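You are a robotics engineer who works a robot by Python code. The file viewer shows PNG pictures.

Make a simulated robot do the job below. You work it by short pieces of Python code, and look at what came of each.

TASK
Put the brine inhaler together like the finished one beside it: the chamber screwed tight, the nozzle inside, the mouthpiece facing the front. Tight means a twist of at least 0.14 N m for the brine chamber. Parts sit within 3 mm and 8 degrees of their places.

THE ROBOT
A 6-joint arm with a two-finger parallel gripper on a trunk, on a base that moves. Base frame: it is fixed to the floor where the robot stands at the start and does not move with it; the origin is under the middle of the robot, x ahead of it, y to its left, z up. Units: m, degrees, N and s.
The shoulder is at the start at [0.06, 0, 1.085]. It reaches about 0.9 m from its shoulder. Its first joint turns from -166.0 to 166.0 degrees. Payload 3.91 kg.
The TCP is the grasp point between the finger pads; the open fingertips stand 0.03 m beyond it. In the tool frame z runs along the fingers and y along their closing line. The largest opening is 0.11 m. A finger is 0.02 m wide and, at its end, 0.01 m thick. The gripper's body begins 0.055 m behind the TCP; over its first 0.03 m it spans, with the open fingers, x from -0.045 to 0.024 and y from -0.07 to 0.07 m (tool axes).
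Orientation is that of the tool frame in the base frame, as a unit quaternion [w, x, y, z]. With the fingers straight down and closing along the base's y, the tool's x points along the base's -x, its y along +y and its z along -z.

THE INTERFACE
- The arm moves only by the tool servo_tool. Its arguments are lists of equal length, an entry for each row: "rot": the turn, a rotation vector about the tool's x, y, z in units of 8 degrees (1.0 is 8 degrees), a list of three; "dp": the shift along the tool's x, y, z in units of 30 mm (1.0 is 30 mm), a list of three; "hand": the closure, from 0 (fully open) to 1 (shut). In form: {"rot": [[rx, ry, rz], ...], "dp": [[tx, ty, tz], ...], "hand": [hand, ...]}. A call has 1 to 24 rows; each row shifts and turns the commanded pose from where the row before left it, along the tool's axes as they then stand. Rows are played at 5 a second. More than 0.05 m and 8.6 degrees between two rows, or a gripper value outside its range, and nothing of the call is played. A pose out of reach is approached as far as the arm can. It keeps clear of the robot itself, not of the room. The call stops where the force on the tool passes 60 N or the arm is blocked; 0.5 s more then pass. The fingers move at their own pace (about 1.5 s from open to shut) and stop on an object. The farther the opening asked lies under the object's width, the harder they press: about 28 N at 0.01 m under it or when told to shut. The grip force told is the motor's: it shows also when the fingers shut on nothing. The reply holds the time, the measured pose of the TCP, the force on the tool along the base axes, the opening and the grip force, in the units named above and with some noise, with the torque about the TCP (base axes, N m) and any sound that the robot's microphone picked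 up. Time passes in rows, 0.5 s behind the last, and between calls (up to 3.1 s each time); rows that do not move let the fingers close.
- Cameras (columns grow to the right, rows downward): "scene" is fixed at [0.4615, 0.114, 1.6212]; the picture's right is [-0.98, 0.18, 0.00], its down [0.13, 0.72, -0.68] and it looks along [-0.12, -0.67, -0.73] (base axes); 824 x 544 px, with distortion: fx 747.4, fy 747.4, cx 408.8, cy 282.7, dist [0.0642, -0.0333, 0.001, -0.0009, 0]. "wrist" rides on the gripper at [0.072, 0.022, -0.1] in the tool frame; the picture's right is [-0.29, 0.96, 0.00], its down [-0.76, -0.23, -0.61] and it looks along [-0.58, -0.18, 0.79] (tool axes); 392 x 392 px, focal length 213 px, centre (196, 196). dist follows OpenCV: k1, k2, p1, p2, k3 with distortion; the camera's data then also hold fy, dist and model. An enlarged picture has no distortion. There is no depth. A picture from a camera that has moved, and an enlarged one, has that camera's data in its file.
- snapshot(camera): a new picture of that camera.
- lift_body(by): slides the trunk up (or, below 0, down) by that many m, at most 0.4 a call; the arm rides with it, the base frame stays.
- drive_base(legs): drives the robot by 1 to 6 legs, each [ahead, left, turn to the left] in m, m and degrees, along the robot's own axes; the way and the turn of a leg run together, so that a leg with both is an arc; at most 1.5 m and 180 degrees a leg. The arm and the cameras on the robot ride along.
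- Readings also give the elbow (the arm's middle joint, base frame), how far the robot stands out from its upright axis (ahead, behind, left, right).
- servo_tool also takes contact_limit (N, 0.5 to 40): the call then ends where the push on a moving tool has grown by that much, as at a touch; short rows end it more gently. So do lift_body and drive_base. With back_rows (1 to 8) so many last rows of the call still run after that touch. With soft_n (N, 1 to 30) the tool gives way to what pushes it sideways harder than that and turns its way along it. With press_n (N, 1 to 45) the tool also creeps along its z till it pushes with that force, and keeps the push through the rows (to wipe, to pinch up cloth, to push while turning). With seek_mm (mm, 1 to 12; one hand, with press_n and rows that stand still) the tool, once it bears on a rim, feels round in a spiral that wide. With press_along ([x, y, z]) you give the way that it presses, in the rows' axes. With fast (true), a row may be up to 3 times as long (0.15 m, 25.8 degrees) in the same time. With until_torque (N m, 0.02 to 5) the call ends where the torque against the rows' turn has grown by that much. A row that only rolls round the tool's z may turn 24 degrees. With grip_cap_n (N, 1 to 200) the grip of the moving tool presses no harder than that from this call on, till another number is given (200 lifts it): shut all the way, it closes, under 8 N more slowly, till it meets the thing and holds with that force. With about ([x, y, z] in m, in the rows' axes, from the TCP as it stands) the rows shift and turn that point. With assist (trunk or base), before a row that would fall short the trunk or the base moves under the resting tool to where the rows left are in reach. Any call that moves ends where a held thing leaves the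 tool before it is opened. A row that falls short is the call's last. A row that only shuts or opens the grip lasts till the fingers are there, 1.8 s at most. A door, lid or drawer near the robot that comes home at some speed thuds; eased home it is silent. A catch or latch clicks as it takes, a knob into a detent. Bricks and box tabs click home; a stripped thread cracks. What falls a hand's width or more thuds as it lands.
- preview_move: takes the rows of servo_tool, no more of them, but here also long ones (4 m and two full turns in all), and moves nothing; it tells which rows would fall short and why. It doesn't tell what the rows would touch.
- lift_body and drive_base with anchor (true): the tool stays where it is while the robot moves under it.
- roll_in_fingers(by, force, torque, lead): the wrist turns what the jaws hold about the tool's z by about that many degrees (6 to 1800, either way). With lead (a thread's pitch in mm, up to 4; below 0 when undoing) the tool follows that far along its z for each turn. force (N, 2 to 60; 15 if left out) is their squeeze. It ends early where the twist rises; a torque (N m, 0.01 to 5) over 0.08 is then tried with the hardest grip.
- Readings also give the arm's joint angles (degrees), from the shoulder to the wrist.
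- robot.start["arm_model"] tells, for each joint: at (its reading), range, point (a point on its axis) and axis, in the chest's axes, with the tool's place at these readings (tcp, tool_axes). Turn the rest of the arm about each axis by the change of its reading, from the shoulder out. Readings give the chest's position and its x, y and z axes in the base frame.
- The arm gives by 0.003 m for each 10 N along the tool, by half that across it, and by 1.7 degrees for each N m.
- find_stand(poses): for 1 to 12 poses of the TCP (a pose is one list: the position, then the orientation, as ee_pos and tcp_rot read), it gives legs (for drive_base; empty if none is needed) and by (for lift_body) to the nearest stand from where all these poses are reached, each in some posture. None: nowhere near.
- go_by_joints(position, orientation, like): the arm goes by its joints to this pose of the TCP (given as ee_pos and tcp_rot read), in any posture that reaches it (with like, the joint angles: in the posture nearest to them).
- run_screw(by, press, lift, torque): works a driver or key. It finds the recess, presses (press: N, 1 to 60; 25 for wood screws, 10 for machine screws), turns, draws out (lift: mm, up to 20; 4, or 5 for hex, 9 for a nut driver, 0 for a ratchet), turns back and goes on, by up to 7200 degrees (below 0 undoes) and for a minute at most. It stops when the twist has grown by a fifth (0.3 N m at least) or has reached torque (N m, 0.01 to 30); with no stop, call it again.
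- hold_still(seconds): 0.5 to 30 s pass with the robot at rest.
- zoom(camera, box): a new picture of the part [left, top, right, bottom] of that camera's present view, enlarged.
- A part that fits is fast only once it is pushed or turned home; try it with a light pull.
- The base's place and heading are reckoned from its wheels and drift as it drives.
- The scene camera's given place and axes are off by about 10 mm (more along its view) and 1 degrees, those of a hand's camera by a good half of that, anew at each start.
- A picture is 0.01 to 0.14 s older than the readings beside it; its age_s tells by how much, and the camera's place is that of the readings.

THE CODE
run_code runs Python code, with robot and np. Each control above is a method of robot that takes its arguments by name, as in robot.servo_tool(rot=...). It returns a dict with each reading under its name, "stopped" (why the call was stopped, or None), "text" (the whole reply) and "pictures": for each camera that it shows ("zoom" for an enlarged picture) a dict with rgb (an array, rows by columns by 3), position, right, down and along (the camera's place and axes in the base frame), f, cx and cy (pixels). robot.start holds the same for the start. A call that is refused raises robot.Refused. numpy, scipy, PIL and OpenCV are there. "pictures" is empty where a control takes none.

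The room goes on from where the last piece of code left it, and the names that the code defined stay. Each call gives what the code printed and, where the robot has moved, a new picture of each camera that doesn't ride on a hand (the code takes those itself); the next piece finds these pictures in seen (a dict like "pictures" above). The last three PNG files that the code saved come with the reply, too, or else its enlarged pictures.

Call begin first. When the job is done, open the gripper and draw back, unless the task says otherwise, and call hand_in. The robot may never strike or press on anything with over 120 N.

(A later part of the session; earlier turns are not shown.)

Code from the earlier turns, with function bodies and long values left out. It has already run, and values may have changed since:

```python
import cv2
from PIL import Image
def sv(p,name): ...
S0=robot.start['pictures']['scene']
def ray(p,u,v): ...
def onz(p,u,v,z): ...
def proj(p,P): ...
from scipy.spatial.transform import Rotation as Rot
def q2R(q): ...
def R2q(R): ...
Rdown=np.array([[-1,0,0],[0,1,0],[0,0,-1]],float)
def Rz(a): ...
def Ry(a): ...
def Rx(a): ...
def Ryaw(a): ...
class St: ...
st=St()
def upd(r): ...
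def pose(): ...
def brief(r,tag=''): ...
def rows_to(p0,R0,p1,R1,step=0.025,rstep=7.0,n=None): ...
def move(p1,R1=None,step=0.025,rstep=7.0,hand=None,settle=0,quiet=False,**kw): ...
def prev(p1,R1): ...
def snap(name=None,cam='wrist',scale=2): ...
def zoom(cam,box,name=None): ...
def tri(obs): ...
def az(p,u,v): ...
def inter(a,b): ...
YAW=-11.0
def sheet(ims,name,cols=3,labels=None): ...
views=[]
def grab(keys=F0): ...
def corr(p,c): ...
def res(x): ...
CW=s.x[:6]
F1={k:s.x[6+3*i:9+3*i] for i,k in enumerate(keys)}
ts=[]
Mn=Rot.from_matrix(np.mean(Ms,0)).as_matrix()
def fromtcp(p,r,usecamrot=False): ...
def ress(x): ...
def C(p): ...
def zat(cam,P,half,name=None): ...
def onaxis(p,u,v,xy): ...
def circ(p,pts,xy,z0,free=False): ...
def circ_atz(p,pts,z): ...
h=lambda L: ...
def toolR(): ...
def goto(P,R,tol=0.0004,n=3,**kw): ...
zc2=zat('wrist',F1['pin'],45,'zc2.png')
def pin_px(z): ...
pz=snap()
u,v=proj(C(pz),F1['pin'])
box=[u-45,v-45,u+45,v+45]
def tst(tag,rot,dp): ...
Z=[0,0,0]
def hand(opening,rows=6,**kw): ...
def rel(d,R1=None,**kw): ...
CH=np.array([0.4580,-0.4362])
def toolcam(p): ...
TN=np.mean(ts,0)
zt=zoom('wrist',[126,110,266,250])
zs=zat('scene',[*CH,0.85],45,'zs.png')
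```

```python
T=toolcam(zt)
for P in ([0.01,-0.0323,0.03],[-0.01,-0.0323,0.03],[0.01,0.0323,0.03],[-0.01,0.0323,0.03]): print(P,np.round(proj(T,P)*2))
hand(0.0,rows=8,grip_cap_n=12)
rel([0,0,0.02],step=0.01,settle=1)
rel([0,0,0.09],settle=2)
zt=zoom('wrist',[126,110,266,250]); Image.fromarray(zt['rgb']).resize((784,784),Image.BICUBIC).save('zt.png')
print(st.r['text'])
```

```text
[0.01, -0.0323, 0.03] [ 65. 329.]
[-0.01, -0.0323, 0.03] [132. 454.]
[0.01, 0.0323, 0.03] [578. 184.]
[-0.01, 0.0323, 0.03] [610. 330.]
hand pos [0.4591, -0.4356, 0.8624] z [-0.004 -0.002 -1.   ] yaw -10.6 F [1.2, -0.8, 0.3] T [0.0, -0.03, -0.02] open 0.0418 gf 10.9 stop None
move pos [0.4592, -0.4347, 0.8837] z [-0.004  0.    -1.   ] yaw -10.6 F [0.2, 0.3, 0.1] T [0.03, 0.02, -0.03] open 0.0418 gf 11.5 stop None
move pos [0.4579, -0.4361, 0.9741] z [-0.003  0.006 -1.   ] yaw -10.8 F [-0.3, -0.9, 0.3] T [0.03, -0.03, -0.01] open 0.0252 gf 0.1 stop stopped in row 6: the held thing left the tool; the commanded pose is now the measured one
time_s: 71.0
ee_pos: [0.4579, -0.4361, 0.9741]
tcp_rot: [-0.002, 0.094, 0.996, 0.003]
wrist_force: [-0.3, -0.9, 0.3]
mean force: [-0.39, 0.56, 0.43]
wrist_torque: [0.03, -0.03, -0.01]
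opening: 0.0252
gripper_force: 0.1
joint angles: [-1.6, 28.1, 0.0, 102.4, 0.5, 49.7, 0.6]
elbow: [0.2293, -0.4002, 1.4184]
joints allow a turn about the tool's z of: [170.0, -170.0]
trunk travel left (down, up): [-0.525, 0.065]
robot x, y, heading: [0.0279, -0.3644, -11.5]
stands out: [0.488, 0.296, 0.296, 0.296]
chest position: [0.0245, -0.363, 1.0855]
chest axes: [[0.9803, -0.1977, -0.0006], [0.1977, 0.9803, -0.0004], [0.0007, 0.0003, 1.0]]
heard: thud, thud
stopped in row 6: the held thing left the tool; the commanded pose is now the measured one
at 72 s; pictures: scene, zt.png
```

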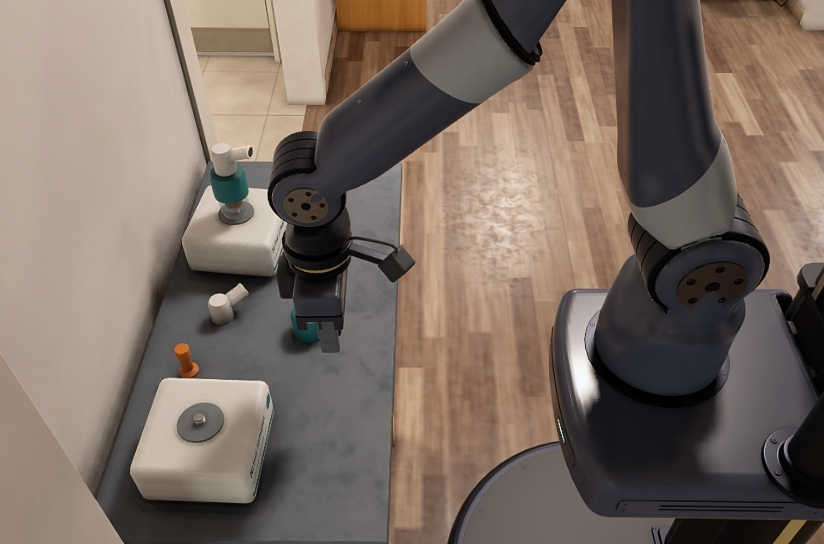

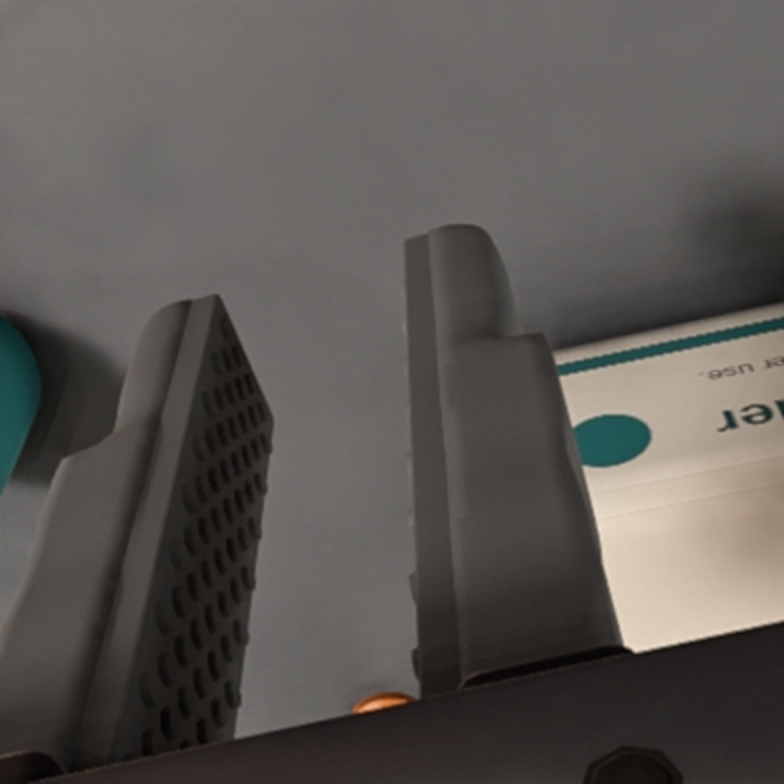

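```python
r=upd(robot.hold_still(seconds=2)); print(r['text'][-200:])
w=snap('w.png')
za=zoom('scene',[280,330,600,544],'za.png')
zb=zoom('scene',[90,250,420,544],'zb.png')
```

```text
g: [0.0279, -0.3644, -11.5]
stands out: [0.487, 0.296, 0.296, 0.296]
chest position: [0.0245, -0.363, 1.0855]
chest axes: [[0.9803, -0.1977, -0.0006], [0.1977, 0.9803, -0.0005], [0.0007, 0.0003, 1.0]]
at 74 s; pictures: scene, w.png, za.png, zb.png
```

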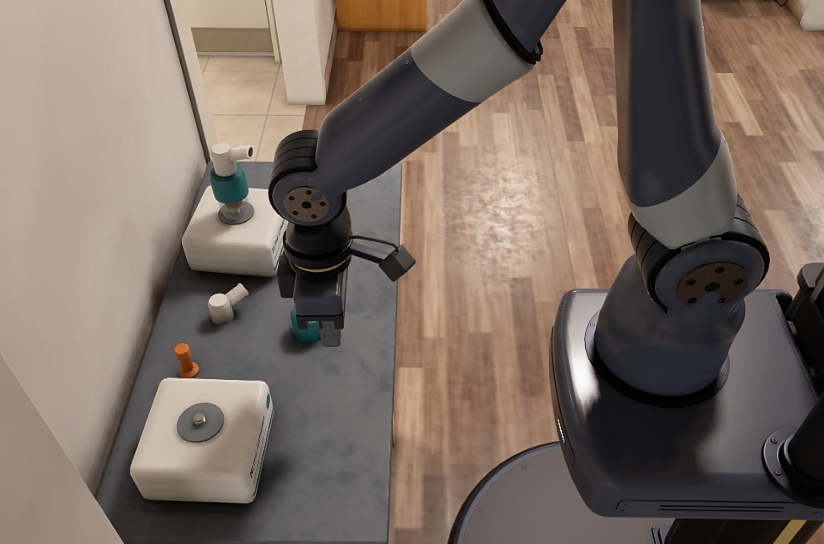

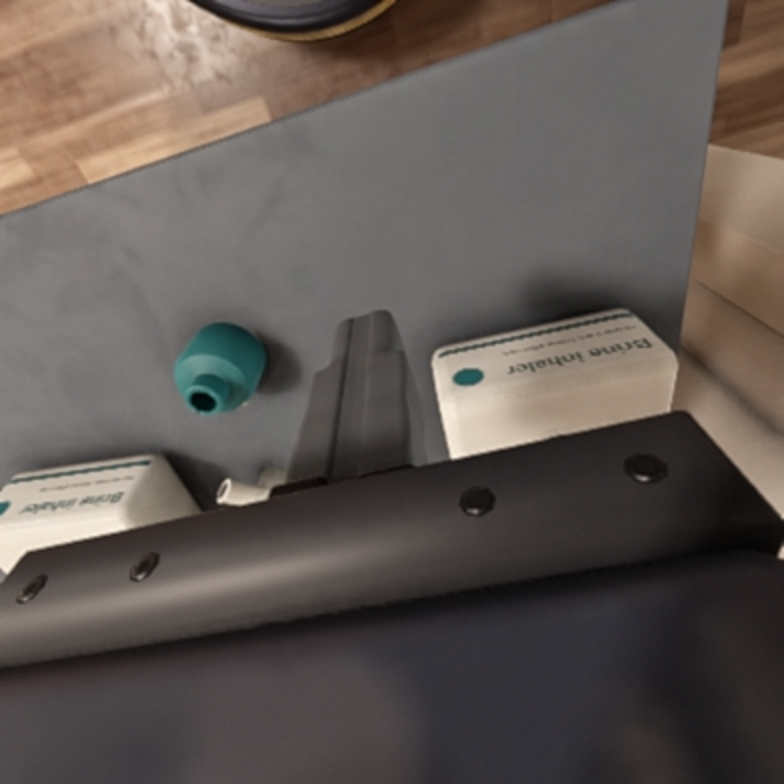

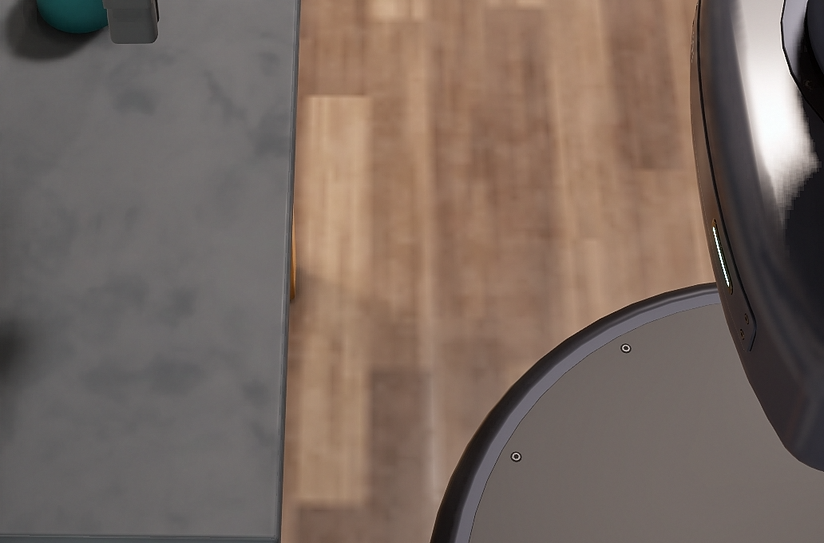

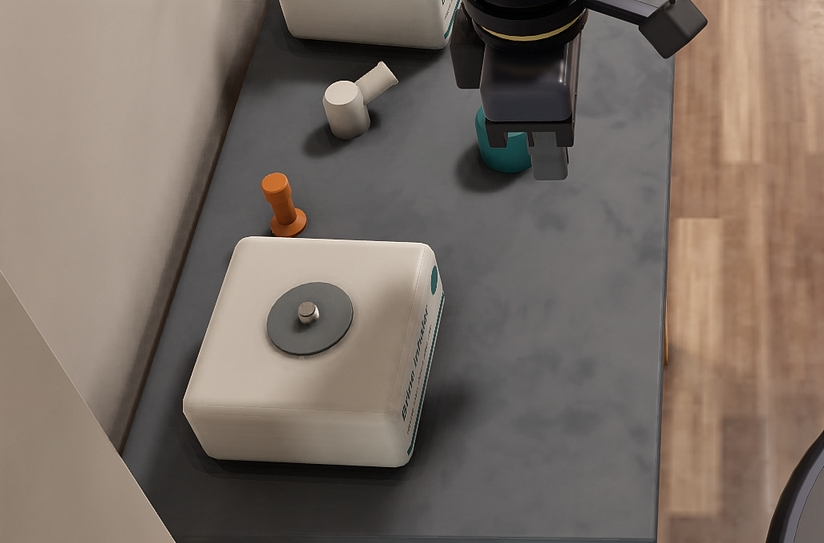

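```python
move([0.42,-0.44,1.15],Ryaw(YAW),hand=0.0)
move([0.36,-0.42,1.25],Rz(YAW)@Ry(15)@Rdown,settle=1)
w=snap('w.png')
za=zoom('wrist',[0,0,200,200]); zb=zoom('wrist',[190,0,390,200])
sheet([cv2.resize(za['rgb'],(784,784)),cv2.resize(zb['rgb'],(784,784))],'sh.png',2)
```

```text
move pos [0.4209, -0.44, 1.151] z [-0.004  0.004 -1.   ] yaw -11.1 F [0.7, 0.0, 0.3] T [-0.01, 0.02, 0.0] open 0.1101 gf 0.1 stop None
move pos [0.3594, -0.4196, 1.2493] z [-0.253  0.044 -0.967] yaw -11.0 F [-0.4, 0.5, -0.2] T [-0.02, -0.01, 0.0] open 0.1101 gf 0.1 stop None
at 78 s; pictures: scene, w.png, sh.png
```

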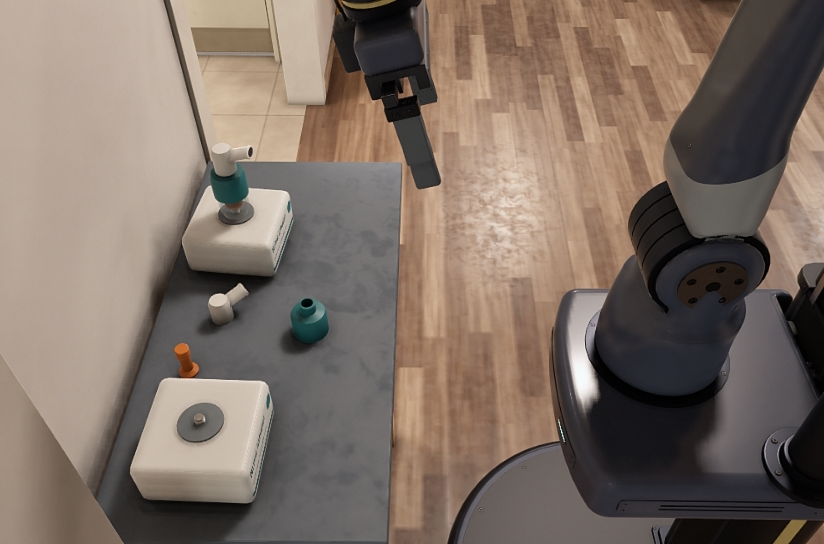

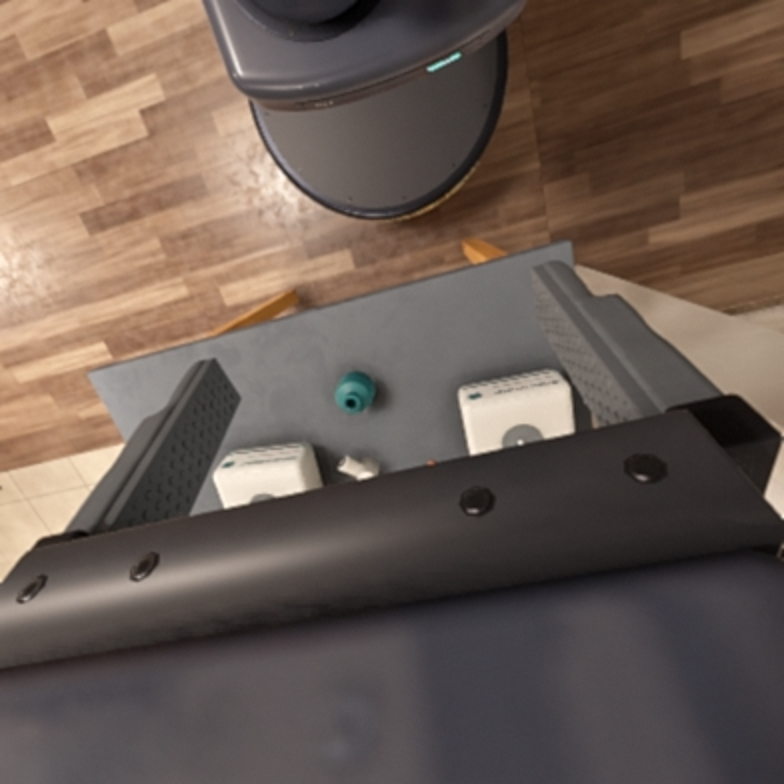

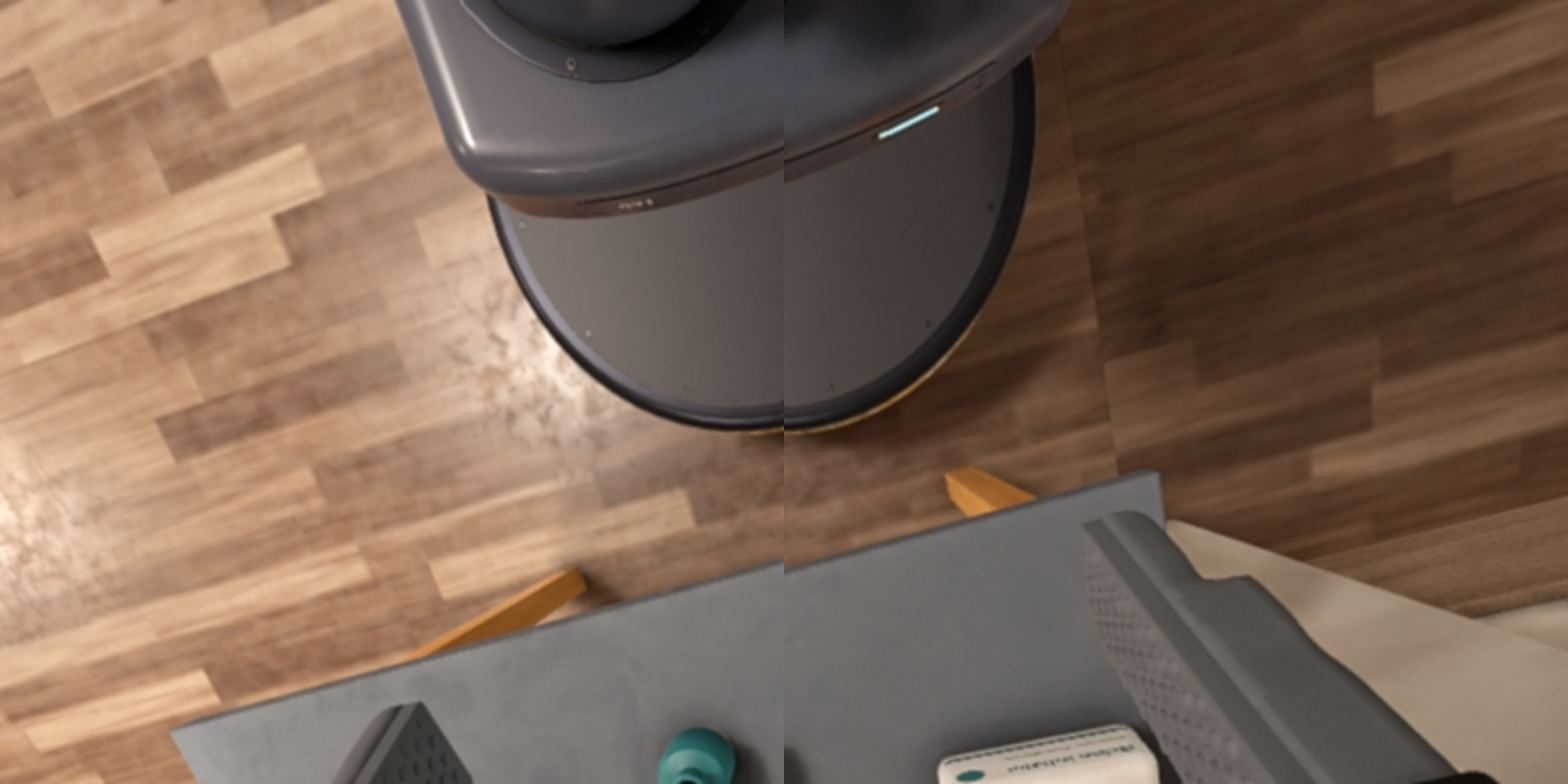

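```python
S1=snap(cam='scene')
def dif(A,B,name):
    A=cv2.GaussianBlur(A['rgb'].astype(np.float32),(0,0),1.2);B=cv2.GaussianBlur(B['rgb'].astype(np.float32),(0,0),1.2)
    ra=np.log(A+8)-np.log(B+8); ra-=cv2.medianBlur(np.clip(ra*100+128,0,255).astype(np.uint8),31).astype(np.float32)/100-1.28
    Image.fromarray(np.clip(np.abs(ra).mean(2)*1200,0,255).astype(np.uint8)).resize((1236,816)).save(name)
dif(S0,S1,'d.png')
for P,R in (([0.30,-0.62,1.22],Ryaw(YAW)),([0.10,-0.80,1.15],Ryaw(YAW)),([0.03,-0.82,0.95],Rz(15)@Ry(-10)@Rdown)):
    t=prev(P,R); print(t)
    r=move(P,R,step=0.03,settle=1)
    if r['stopped']: break
w=snap('w.png')
za=zoom('wrist',[0,0,200,200]); zb=zoom('wrist',[190,0,390,200])
sheet([cv2.resize(za['rgb'],(784,784)),cv2.resize(zb['rgb'],(784,784))],'sh.png',2)
```

```text
every row is in reach
move pos [0.3001, -0.6199, 1.2199] z [-0.002  0.    -1.   ] yaw -11.0 F [0.5, 0.5, 0.4] T [0.0, -0.01, 0.02] open 0.1101 gf 0.1 stop None
every row is in reach
move pos [0.0988, -0.7998, 1.1477] z [ 0.008 -0.003 -1.   ] yaw -11.1 F [-0.5, 0.0, -0.1] T [-0.02, 0.0, 0.01] open 0.1101 gf 0.2 stop None
every row is in reach
move pos [0.0308, -0.8218, 0.9511] z [ 0.158  0.049 -0.986] yaw 15.0 F [-0.9, 0.5, -0.5] T [0.02, 0.02, 0.0] open 0.1101 gf 0.1 stop None
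at 85 s; pictures: scene, d.png, w.png, sh.png
```

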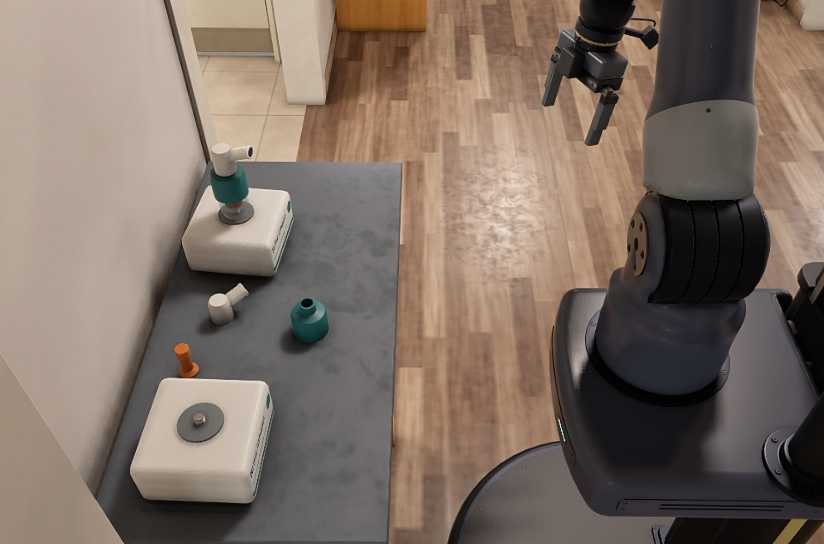

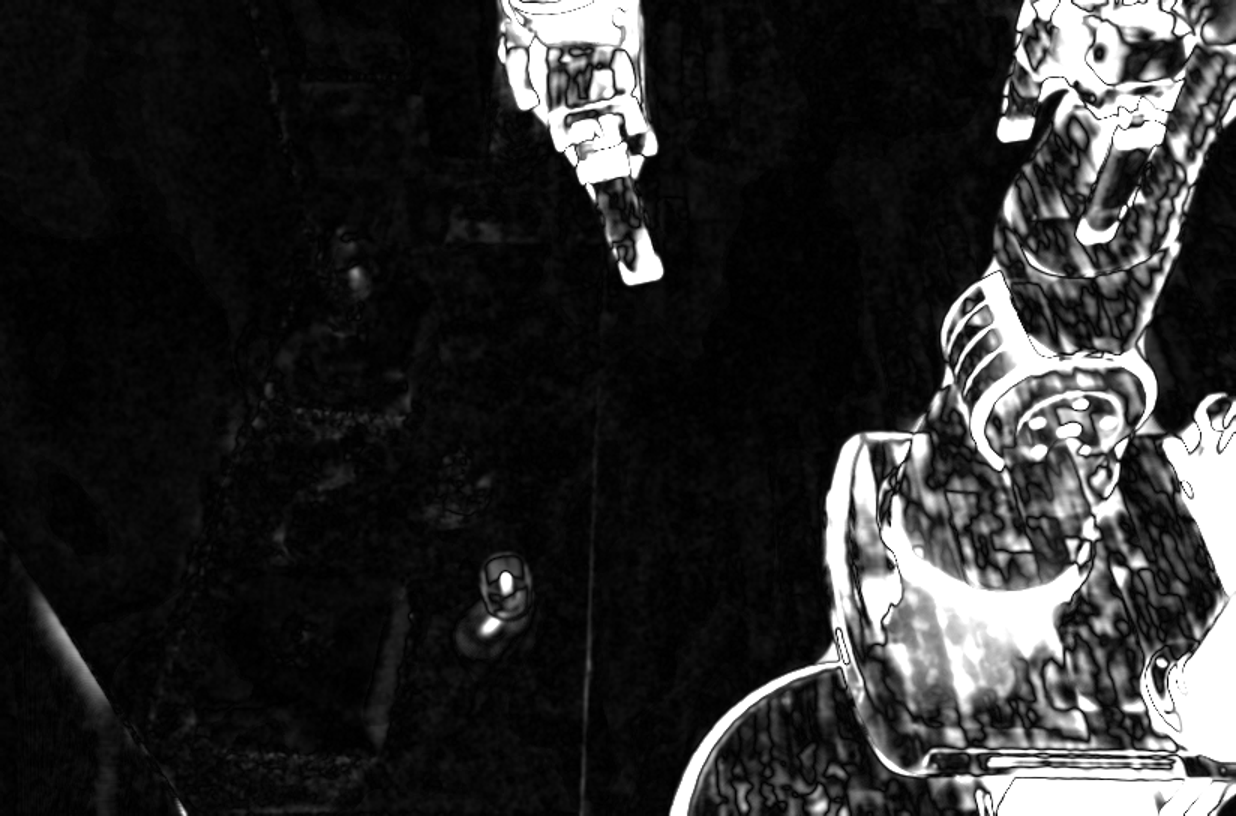

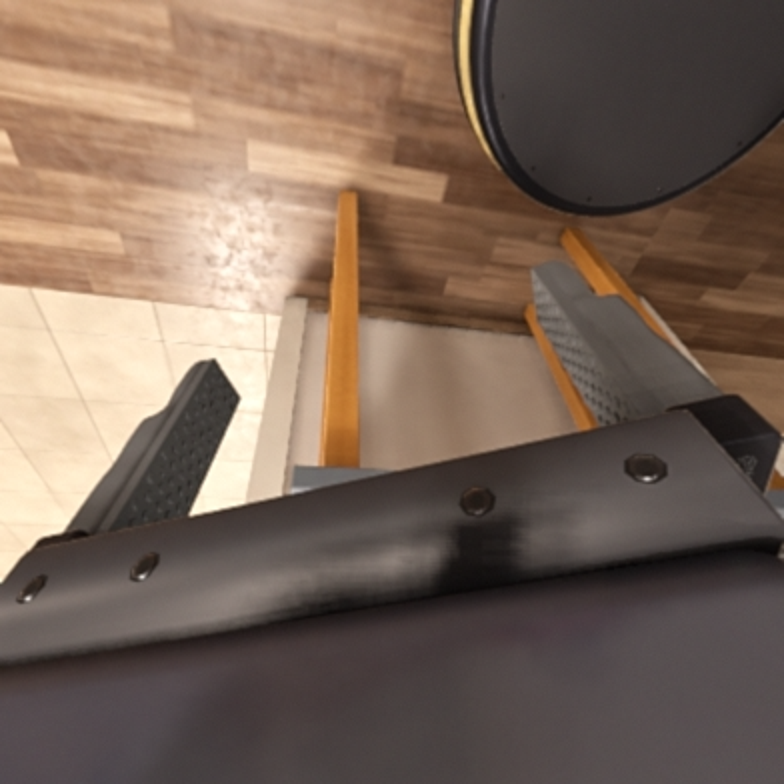

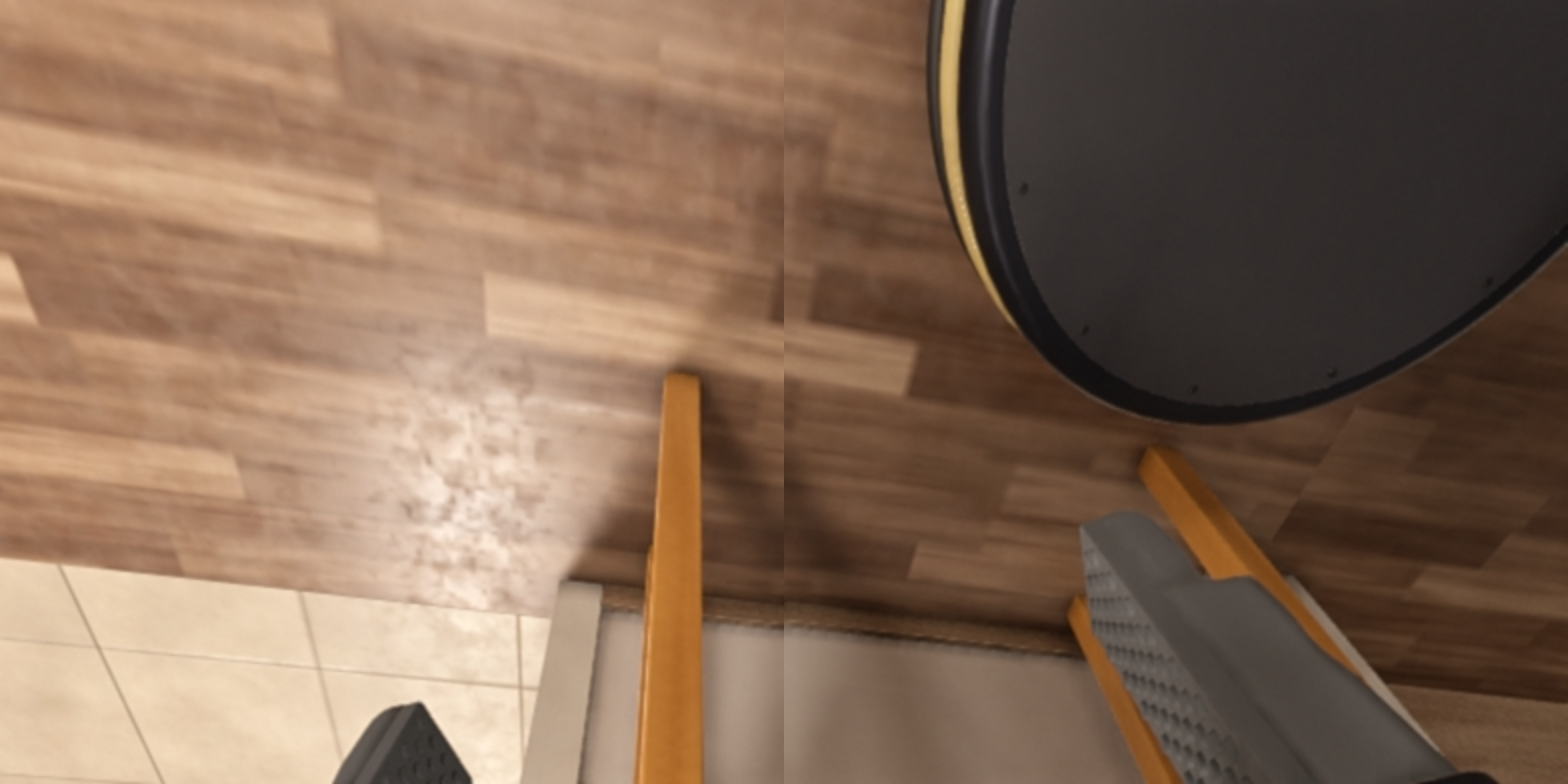

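```python
def pano():
    za=zoom('wrist',[0,0,196,196]); zb=zoom('wrist',[196,0,392,196]); return [za,zb]
scan=[]
for yaw in (-50,-110,-170,-230):
    P=[0.03,-0.84,1.0];R=Rz(yaw)@Ry(-15)@Rdown
    t=prev(P,R)
    if 'every' not in t: print(t); break
    r=move(P,R,rstep=8,settle=1)
    if r['stopped']: break
    scan.append((snap(),pano()))
sheet([cv2.resize(z['rgb'],(700,700),interpolation=cv2.INTER_CUBIC) for s_ in scan[:2] for z in s_[1]],'sh1.png',2)
sheet([cv2.resize(z['rgb'],(700,700),interpolation=cv2.INTER_CUBIC) for s_ in scan[2:] for z in s_[1]],'sh2.png',2)
sheet([s_[0]['rgb'] for s_ in scan],'sh3.png',4)
```

```text
move pos [0.0295, -0.8403, 1.0] z [ 0.176 -0.201 -0.964] yaw -49.5 F [-1.0, 0.4, 0.5] T [0.03, 0.03, -0.02] open 0.1101 gf 0.1 stop None
move pos [0.0295, -0.8402, 0.9996] z [-0.089 -0.243 -0.966] yaw -110.2 F [-0.7, -0.9, -0.6] T [0.01, -0.03, 0.0] open 0.1101 gf 0.0 stop None
move pos [0.0302, -0.8389, 1.0018] z [-0.257 -0.038 -0.966] yaw -170.2 F [0.1, -1.0, -0.5] T [0.02, 0.02, -0.04] open 0.1101 gf 0.1 stop None
move pos [0.0317, -0.8409, 0.9996] z [-0.168  0.198 -0.966] yaw 130.1 F [-0.4, 0.1, -0.5] T [0.02, -0.01, 0.0] open 0.1101 gf 0.0 stop None
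at 94 s; pictures: scene, sh1.png, sh2.png, sh3.png
```

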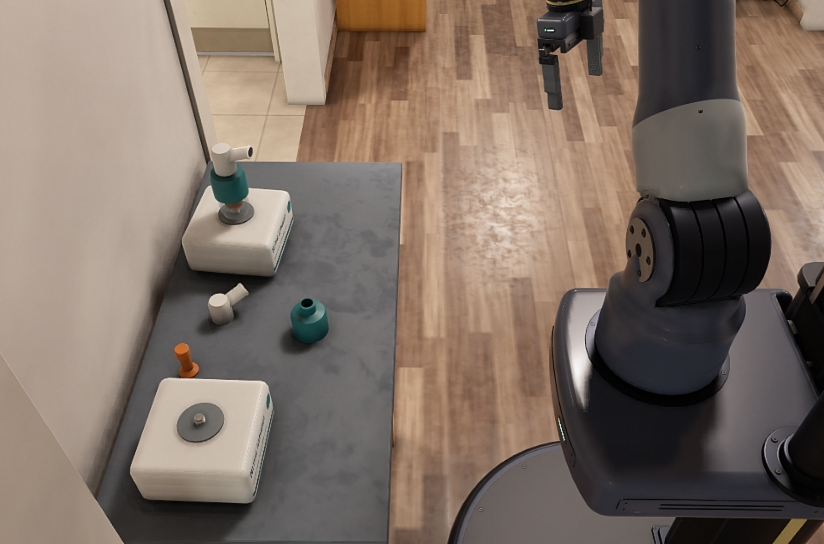

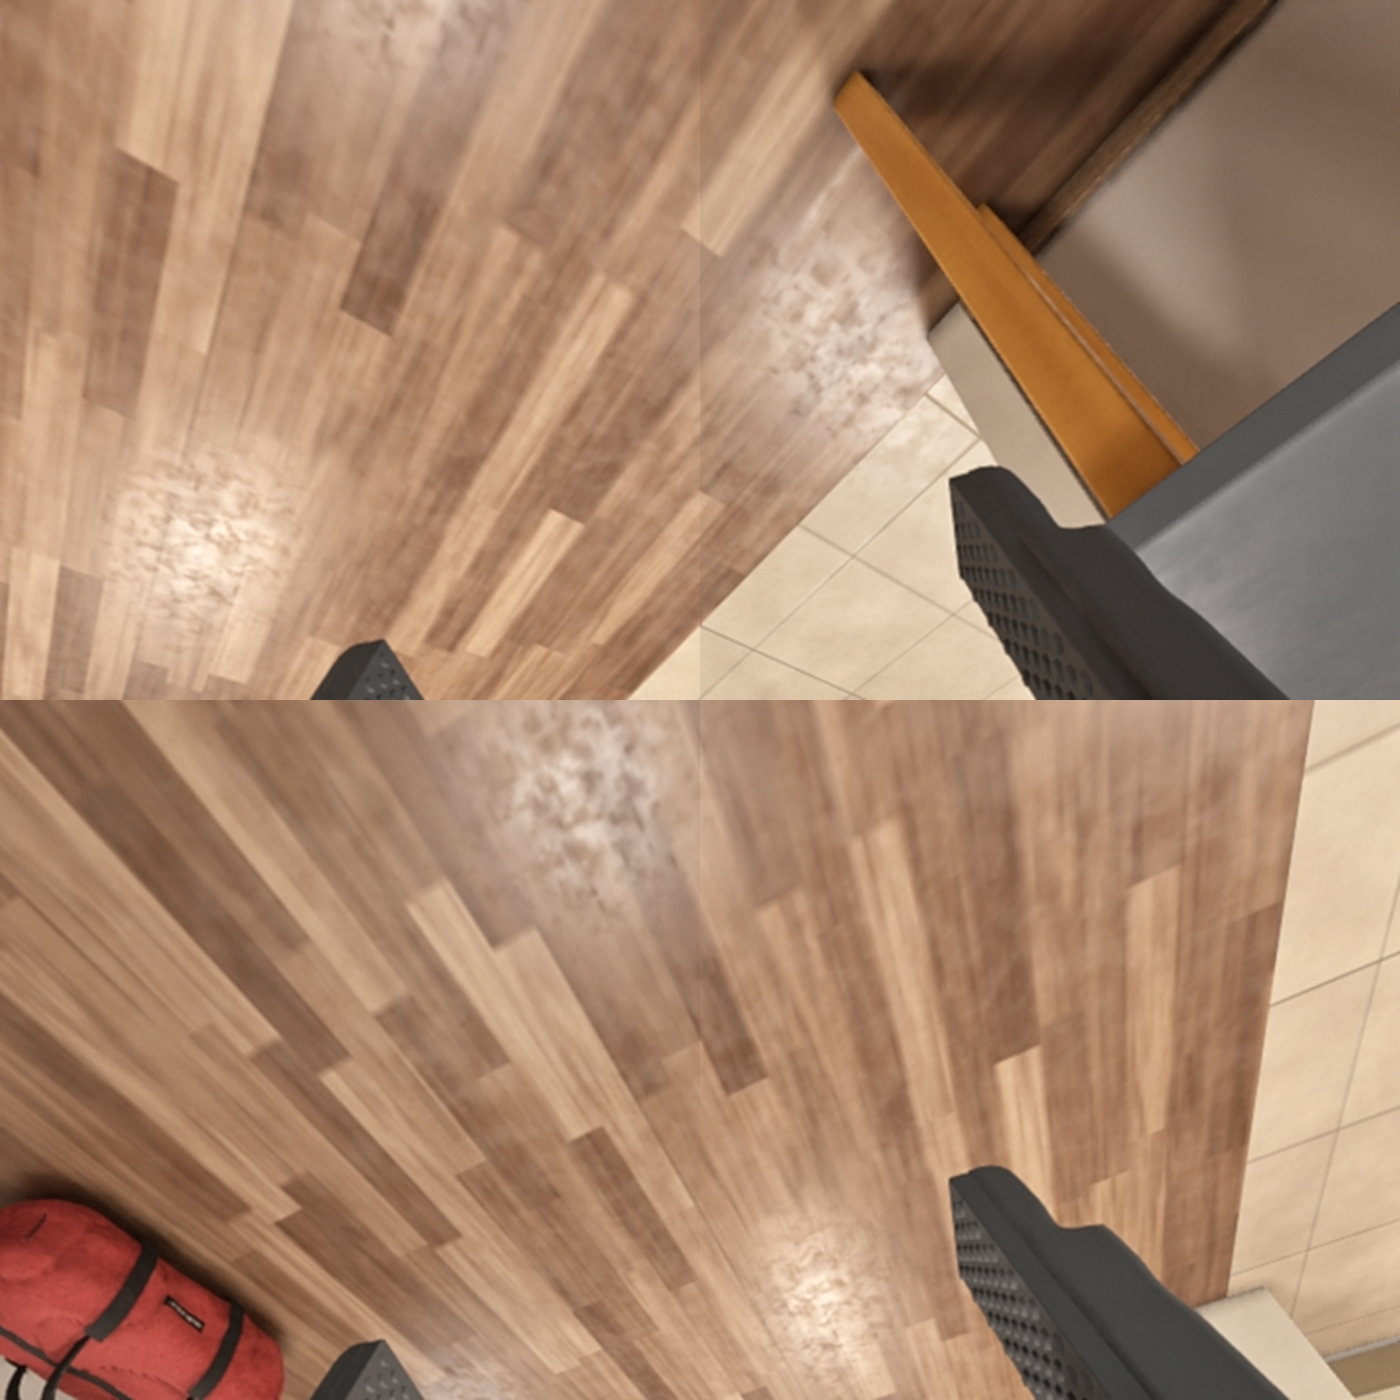

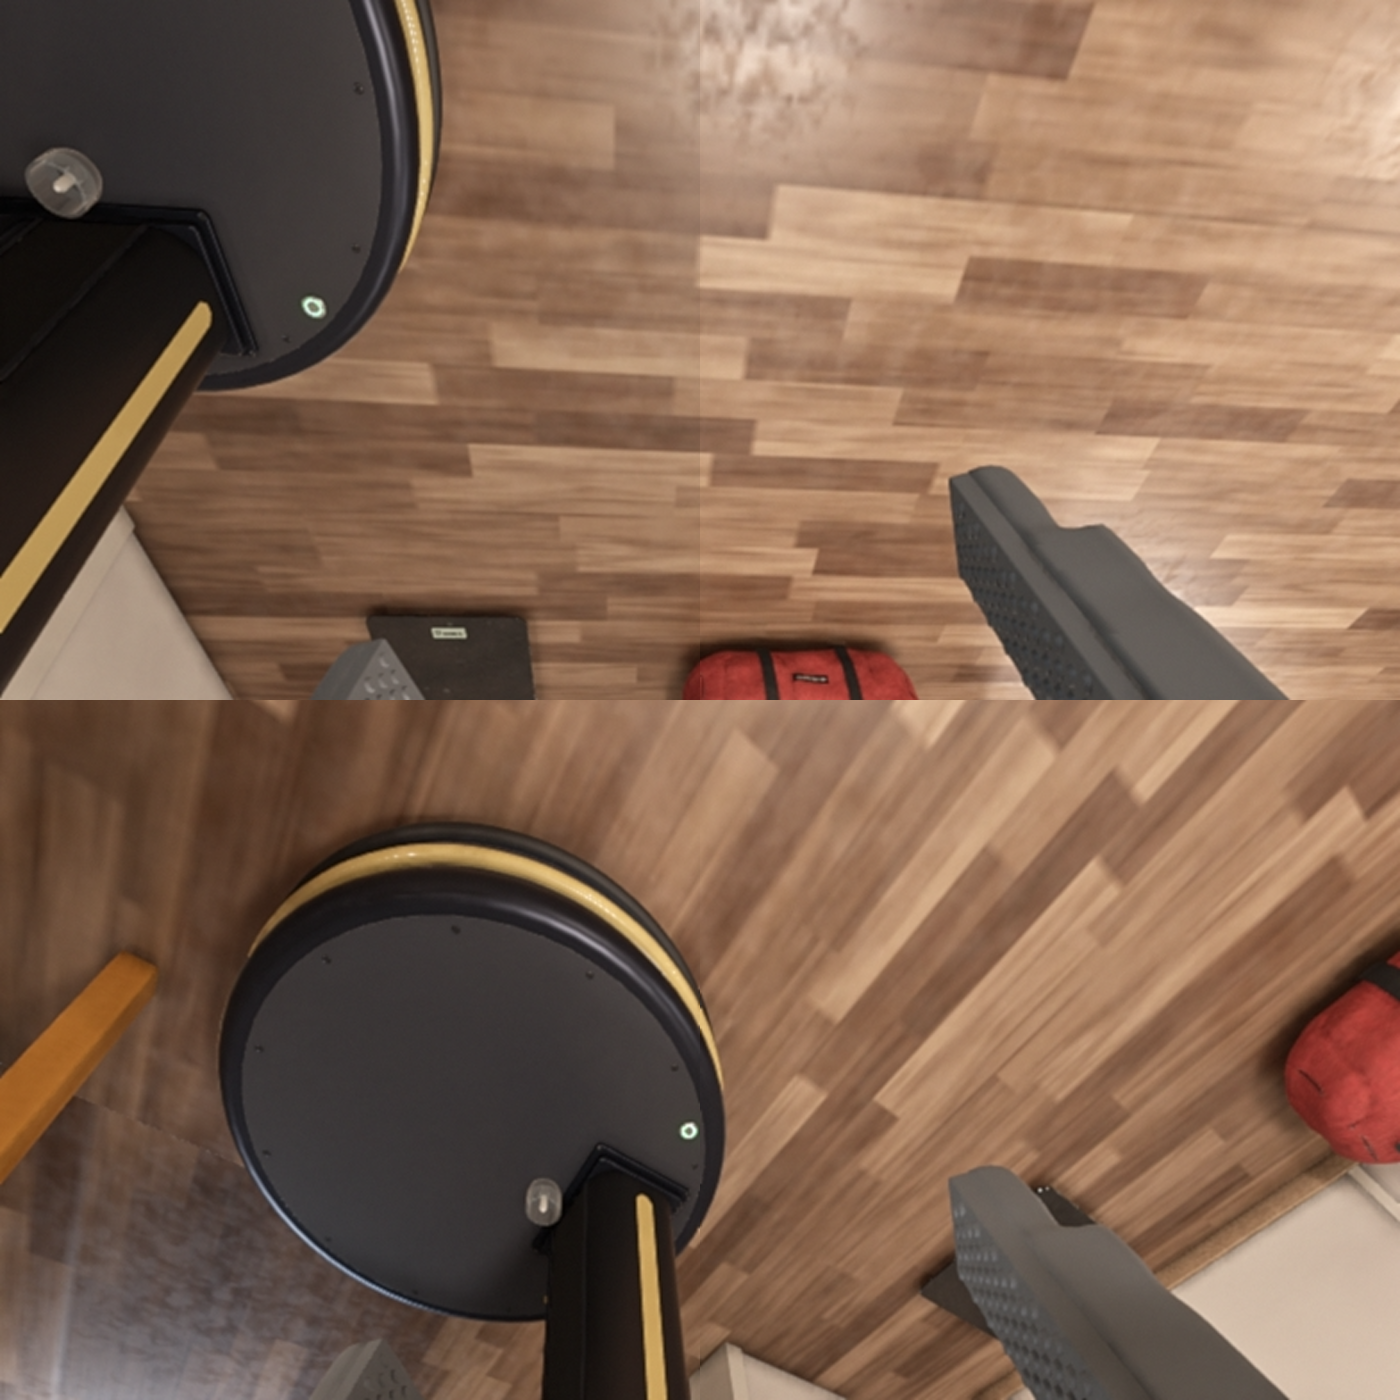

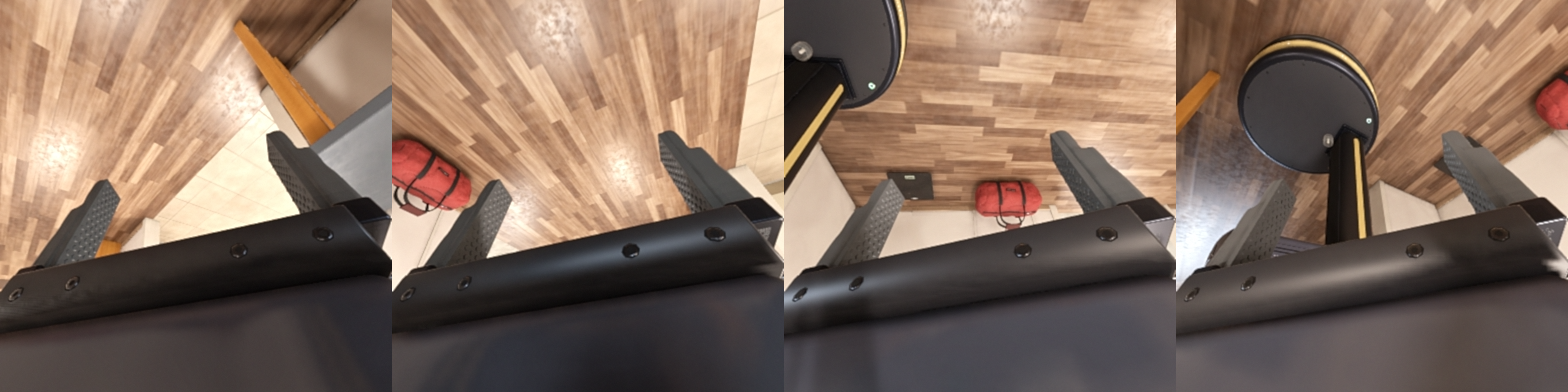

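```python
zA=zoom('wrist',[152-33,141-33,152+33,141+33]); Image.fromarray(zA['rgb']).resize((784,784),Image.BICUBIC).save('zA.png')
X,e=tri([(C(scan[2][1][0]),64*392/700,182*392/700),(C(scan[3][1][0]),543*392/700,501*392/700)]); print(X,e)
print(st.r['text'])
cp=np.array(st.r['chest position']); CA=np.array(st.r['chest axes']); print(CA)
Rrob=Rz(-11.4); org=np.array([cp[0],cp[1],0])
print(Rrob.T@(X-org))
```

```text
[-0.04988702 -0.34709182  0.28756305] [0.0002, 0.0002]
time_s: 94.4
ee_pos: [0.0317, -0.8409, 0.9996]
tcp_rot: [-0.055, 0.899, -0.418, -0.119]
wrist_force: [-0.4, 0.1, -0.5]
wrist_torque: [0.02, -0.01, 0.0]
opening: 0.1101
gripper_force: 0.0
joint angles: [80.5, 41.9, 0.0, 75.0, -10.5, 74.6, 141.9]
elbow: [0.0746, -0.5942, 1.3748]
joints allow a turn about the tool's z of: [30.0, -310.0]
trunk travel left (down, up): [-0.525, 0.065]
robot x, y, heading: [0.0279, -0.3644, -11.5]
stands out: [0.296, 0.296, 0.296, 0.573]
chest position: [0.0253, -0.362, 1.085]
chest axes: [[0.9803, -0.1977, 0.0001], [0.1977, 0.9803, 0.0008], [-0.0002, -0.0007, 1.0]]
[[ 9.803e-01 -1.977e-01  1.000e-04]
 [ 1.977e-01  9.803e-01  8.000e-04]
 [-2.000e-04 -7.000e-04  1.000e+00]]
[-7.66503757e-02 -2.47209526e-04  2.87563053e-01]
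at 94 s; pictures: zA.png
```

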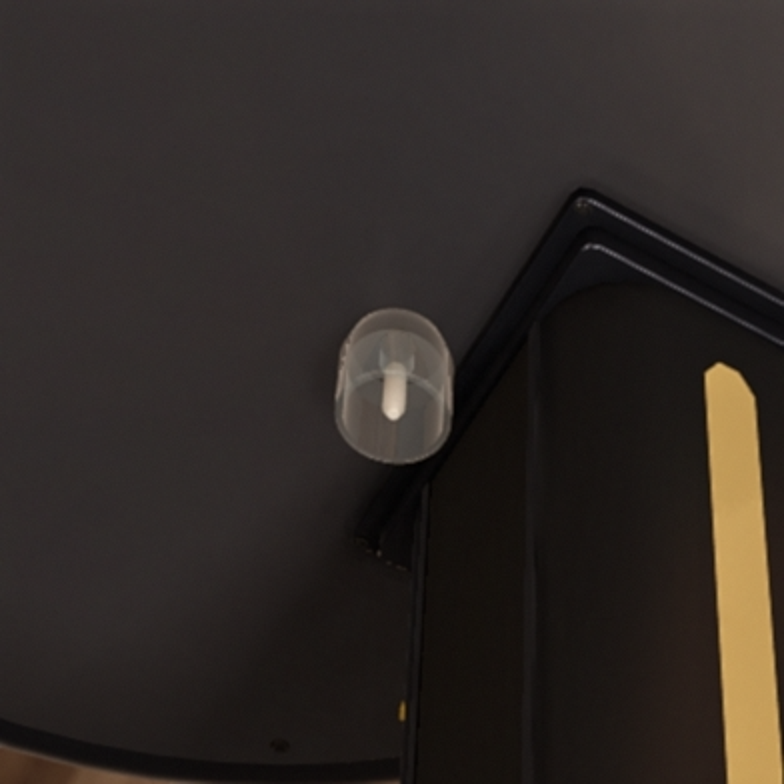

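```python
AM=robot.start['arm_model']
at=np.array(AM['at']);PT=np.array(AM['point']);AX=np.array(AM['axis']);RG=np.array(AM['range'])
TA=np.array(AM['tool_axes']).T
def fk(q,links=False):
    R=np.eye(3);t=np.zeros(3);pts=[]
    for i in range(7):
        pts.append(R@PT[i]+t)
        if i==2: continue
        Ri=Rot.from_rotvec(AX[i]/np.linalg.norm(AX[i])*np.radians(q[i]-at[i])).as_matrix()
        t=t+R@(PT[i]-Ri@PT[i]); R=R@Ri
    P=R@np.array(AM['tcp'])+t
    return (P,R@TA,pts) if links else (P,R@TA)
def chest(r=None):
    r=r or st.r; return np.array(r['chest position']),np.array(r['chest axes'])
for r in [d['r'] for d in views]+[st.r]:
    cp,CA=chest(r); P,R=fk(r['joint angles'])
    for M in (CA.T,):
        print(np.round((cp+M@P-r['ee_pos'])*1000,1),np.round(np.degrees(Rot.from_matrix((M@R).T@q2R(r['tcp_rot'])).as_rotvec()),2))
# the scene picture before the grasp: where fingers and chamber should appear
p=C(zs); Pt=np.array(zs['r']['ee_pos']);Rt=q2R(zs['r']['tcp_rot'])
for v in ([0.01,0.0423,0.03],[-0.01,0.0423,0.03]): print(v,np.round(proj(p,Pt+Rt@v)))
for dx in (-0.021,0.021): print(dx,np.round(proj(p,np.r_[CH,0.84]+Rz(-11)@[dx,0,0])))
```

```text
[ 1.2 -0.9  0. ] [-0.1  -0.04  0.12]
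[ 0.1 -2.4 -0.5] [ 0.12 -0.02 -0.17]
[-0.1 -1.9  1.3] [0.02 0.02 0.03]
[ 1.  -1.9 -0.4] [ 0.08 -0.19 -0.  ]
[ 0.8 -0.8  0.4] [-0.04  0.02  0.02]
[ 0.9 -2.   1.2] [-0.04 -0.05 -0.12]
[-0.2 -1.2  0.9] [-0.01  0.05 -0.  ]
[ 1.3  1.6 -0.3] [ 0.07  0.04 -0.12]
[0.01, 0.0423, 0.03] [453. 500.]
[-0.01, 0.0423, 0.03] [354. 500.]
-0.021 [518. 302.]
0.021 [316. 302.]
at 94 s; pictures: none, as the robot has not moved
```

```python
k=392/700
def rob(X): return np.round(Rrob.T@(np.array(X)-org),4)
A2,A3=C(scan[2][1][0]),C(scan[3][1][0])
for n,u,v in [('led',(314,306),(688,431)),('collar',(205,210),(602,446)),('screw',(356,248),(674,368)),('screw2',(359,88),(589,274)),('stripe',(205,303),(642,494))]:
    X,e=tri([(A2,u[0]*k,u[1]*k),(A3,v[0]*k,v[1]*k)]); print(n,rob(X),e)
p=C(zA)
for zz in (0.25,0.255,0.26):
    print(zz,[rob(onz(p,u/2,v/2,zz)) for u,v in [(583,187),(357,538),(394,352)]],rob(onz(p,394/2,413/2,zz+0.042)), [rob(onz(p,u/2,v/2,zz+0.015)) for u,v in [(540,320),(425,485)]])
p=C(S1)
for zz in (0.90,0.92): print([rob(onz(p,u,v,zz)) for u,v in [(565,292),(555,400),(605,512),(790,500),(790,292)]])
```

```text
led [-0.1759 -0.1719  0.2792] [0.0015, 0.0015]
collar [-0.1029 -0.0959  0.2668] [0.0039, 0.0039]
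screw [-0.1213 -0.2246  0.2752] [0.0011, 0.0011]
screw2 [ 0.0016 -0.2575  0.2719] [0.0006, 0.0006]
stripe [-0.1711 -0.0776  0.2939] [0.0012, 0.0012]
0.25 [array([-0.1077, -0.088 ,  0.25  ]), array([-0.1098,  0.1025,  0.25  ]), array([-0.0819,  0.0125,  0.25  ])] [-0.0819  0.0084  0.292 ] [array([-0.1171, -0.039 ,  0.265 ]), array([-0.1159,  0.0526,  0.265 ])]
0.255 [array([-0.1061, -0.0908,  0.255 ]), array([-0.1082,  0.0986,  0.255 ]), array([-0.0805,  0.0091,  0.255 ])] [-0.0804  0.0049  0.297 ] [array([-0.1154, -0.0421,  0.27  ]), array([-0.1142,  0.0489,  0.27  ])]
0.26 [array([-0.1045, -0.0936,  0.26  ]), array([-0.1066,  0.0946,  0.26  ]), array([-0.0791,  0.0057,  0.26  ])] [-0.0789  0.0014  0.302 ] [array([-0.1137, -0.0453,  0.275 ]), array([-0.1126,  0.0452,  0.275 ])]
[array([ 0.15  , -0.1068,  0.9   ]), array([0.1839, 0.0609, 0.9   ]), array([0.1508, 0.1956, 0.9   ]), array([-0.0381,  0.1791,  0.9   ]), array([-0.1357, -0.1088,  0.9   ])]
[array([ 0.1553, -0.0884,  0.92  ]), array([0.1883, 0.0747, 0.92  ]), array([0.1561, 0.2056, 0.92  ]), array([-0.0275,  0.1895,  0.92  ]), array([-0.1224, -0.0903,  0.92  ])]
at 94 s; pictures: none, as the robot has not moved
```

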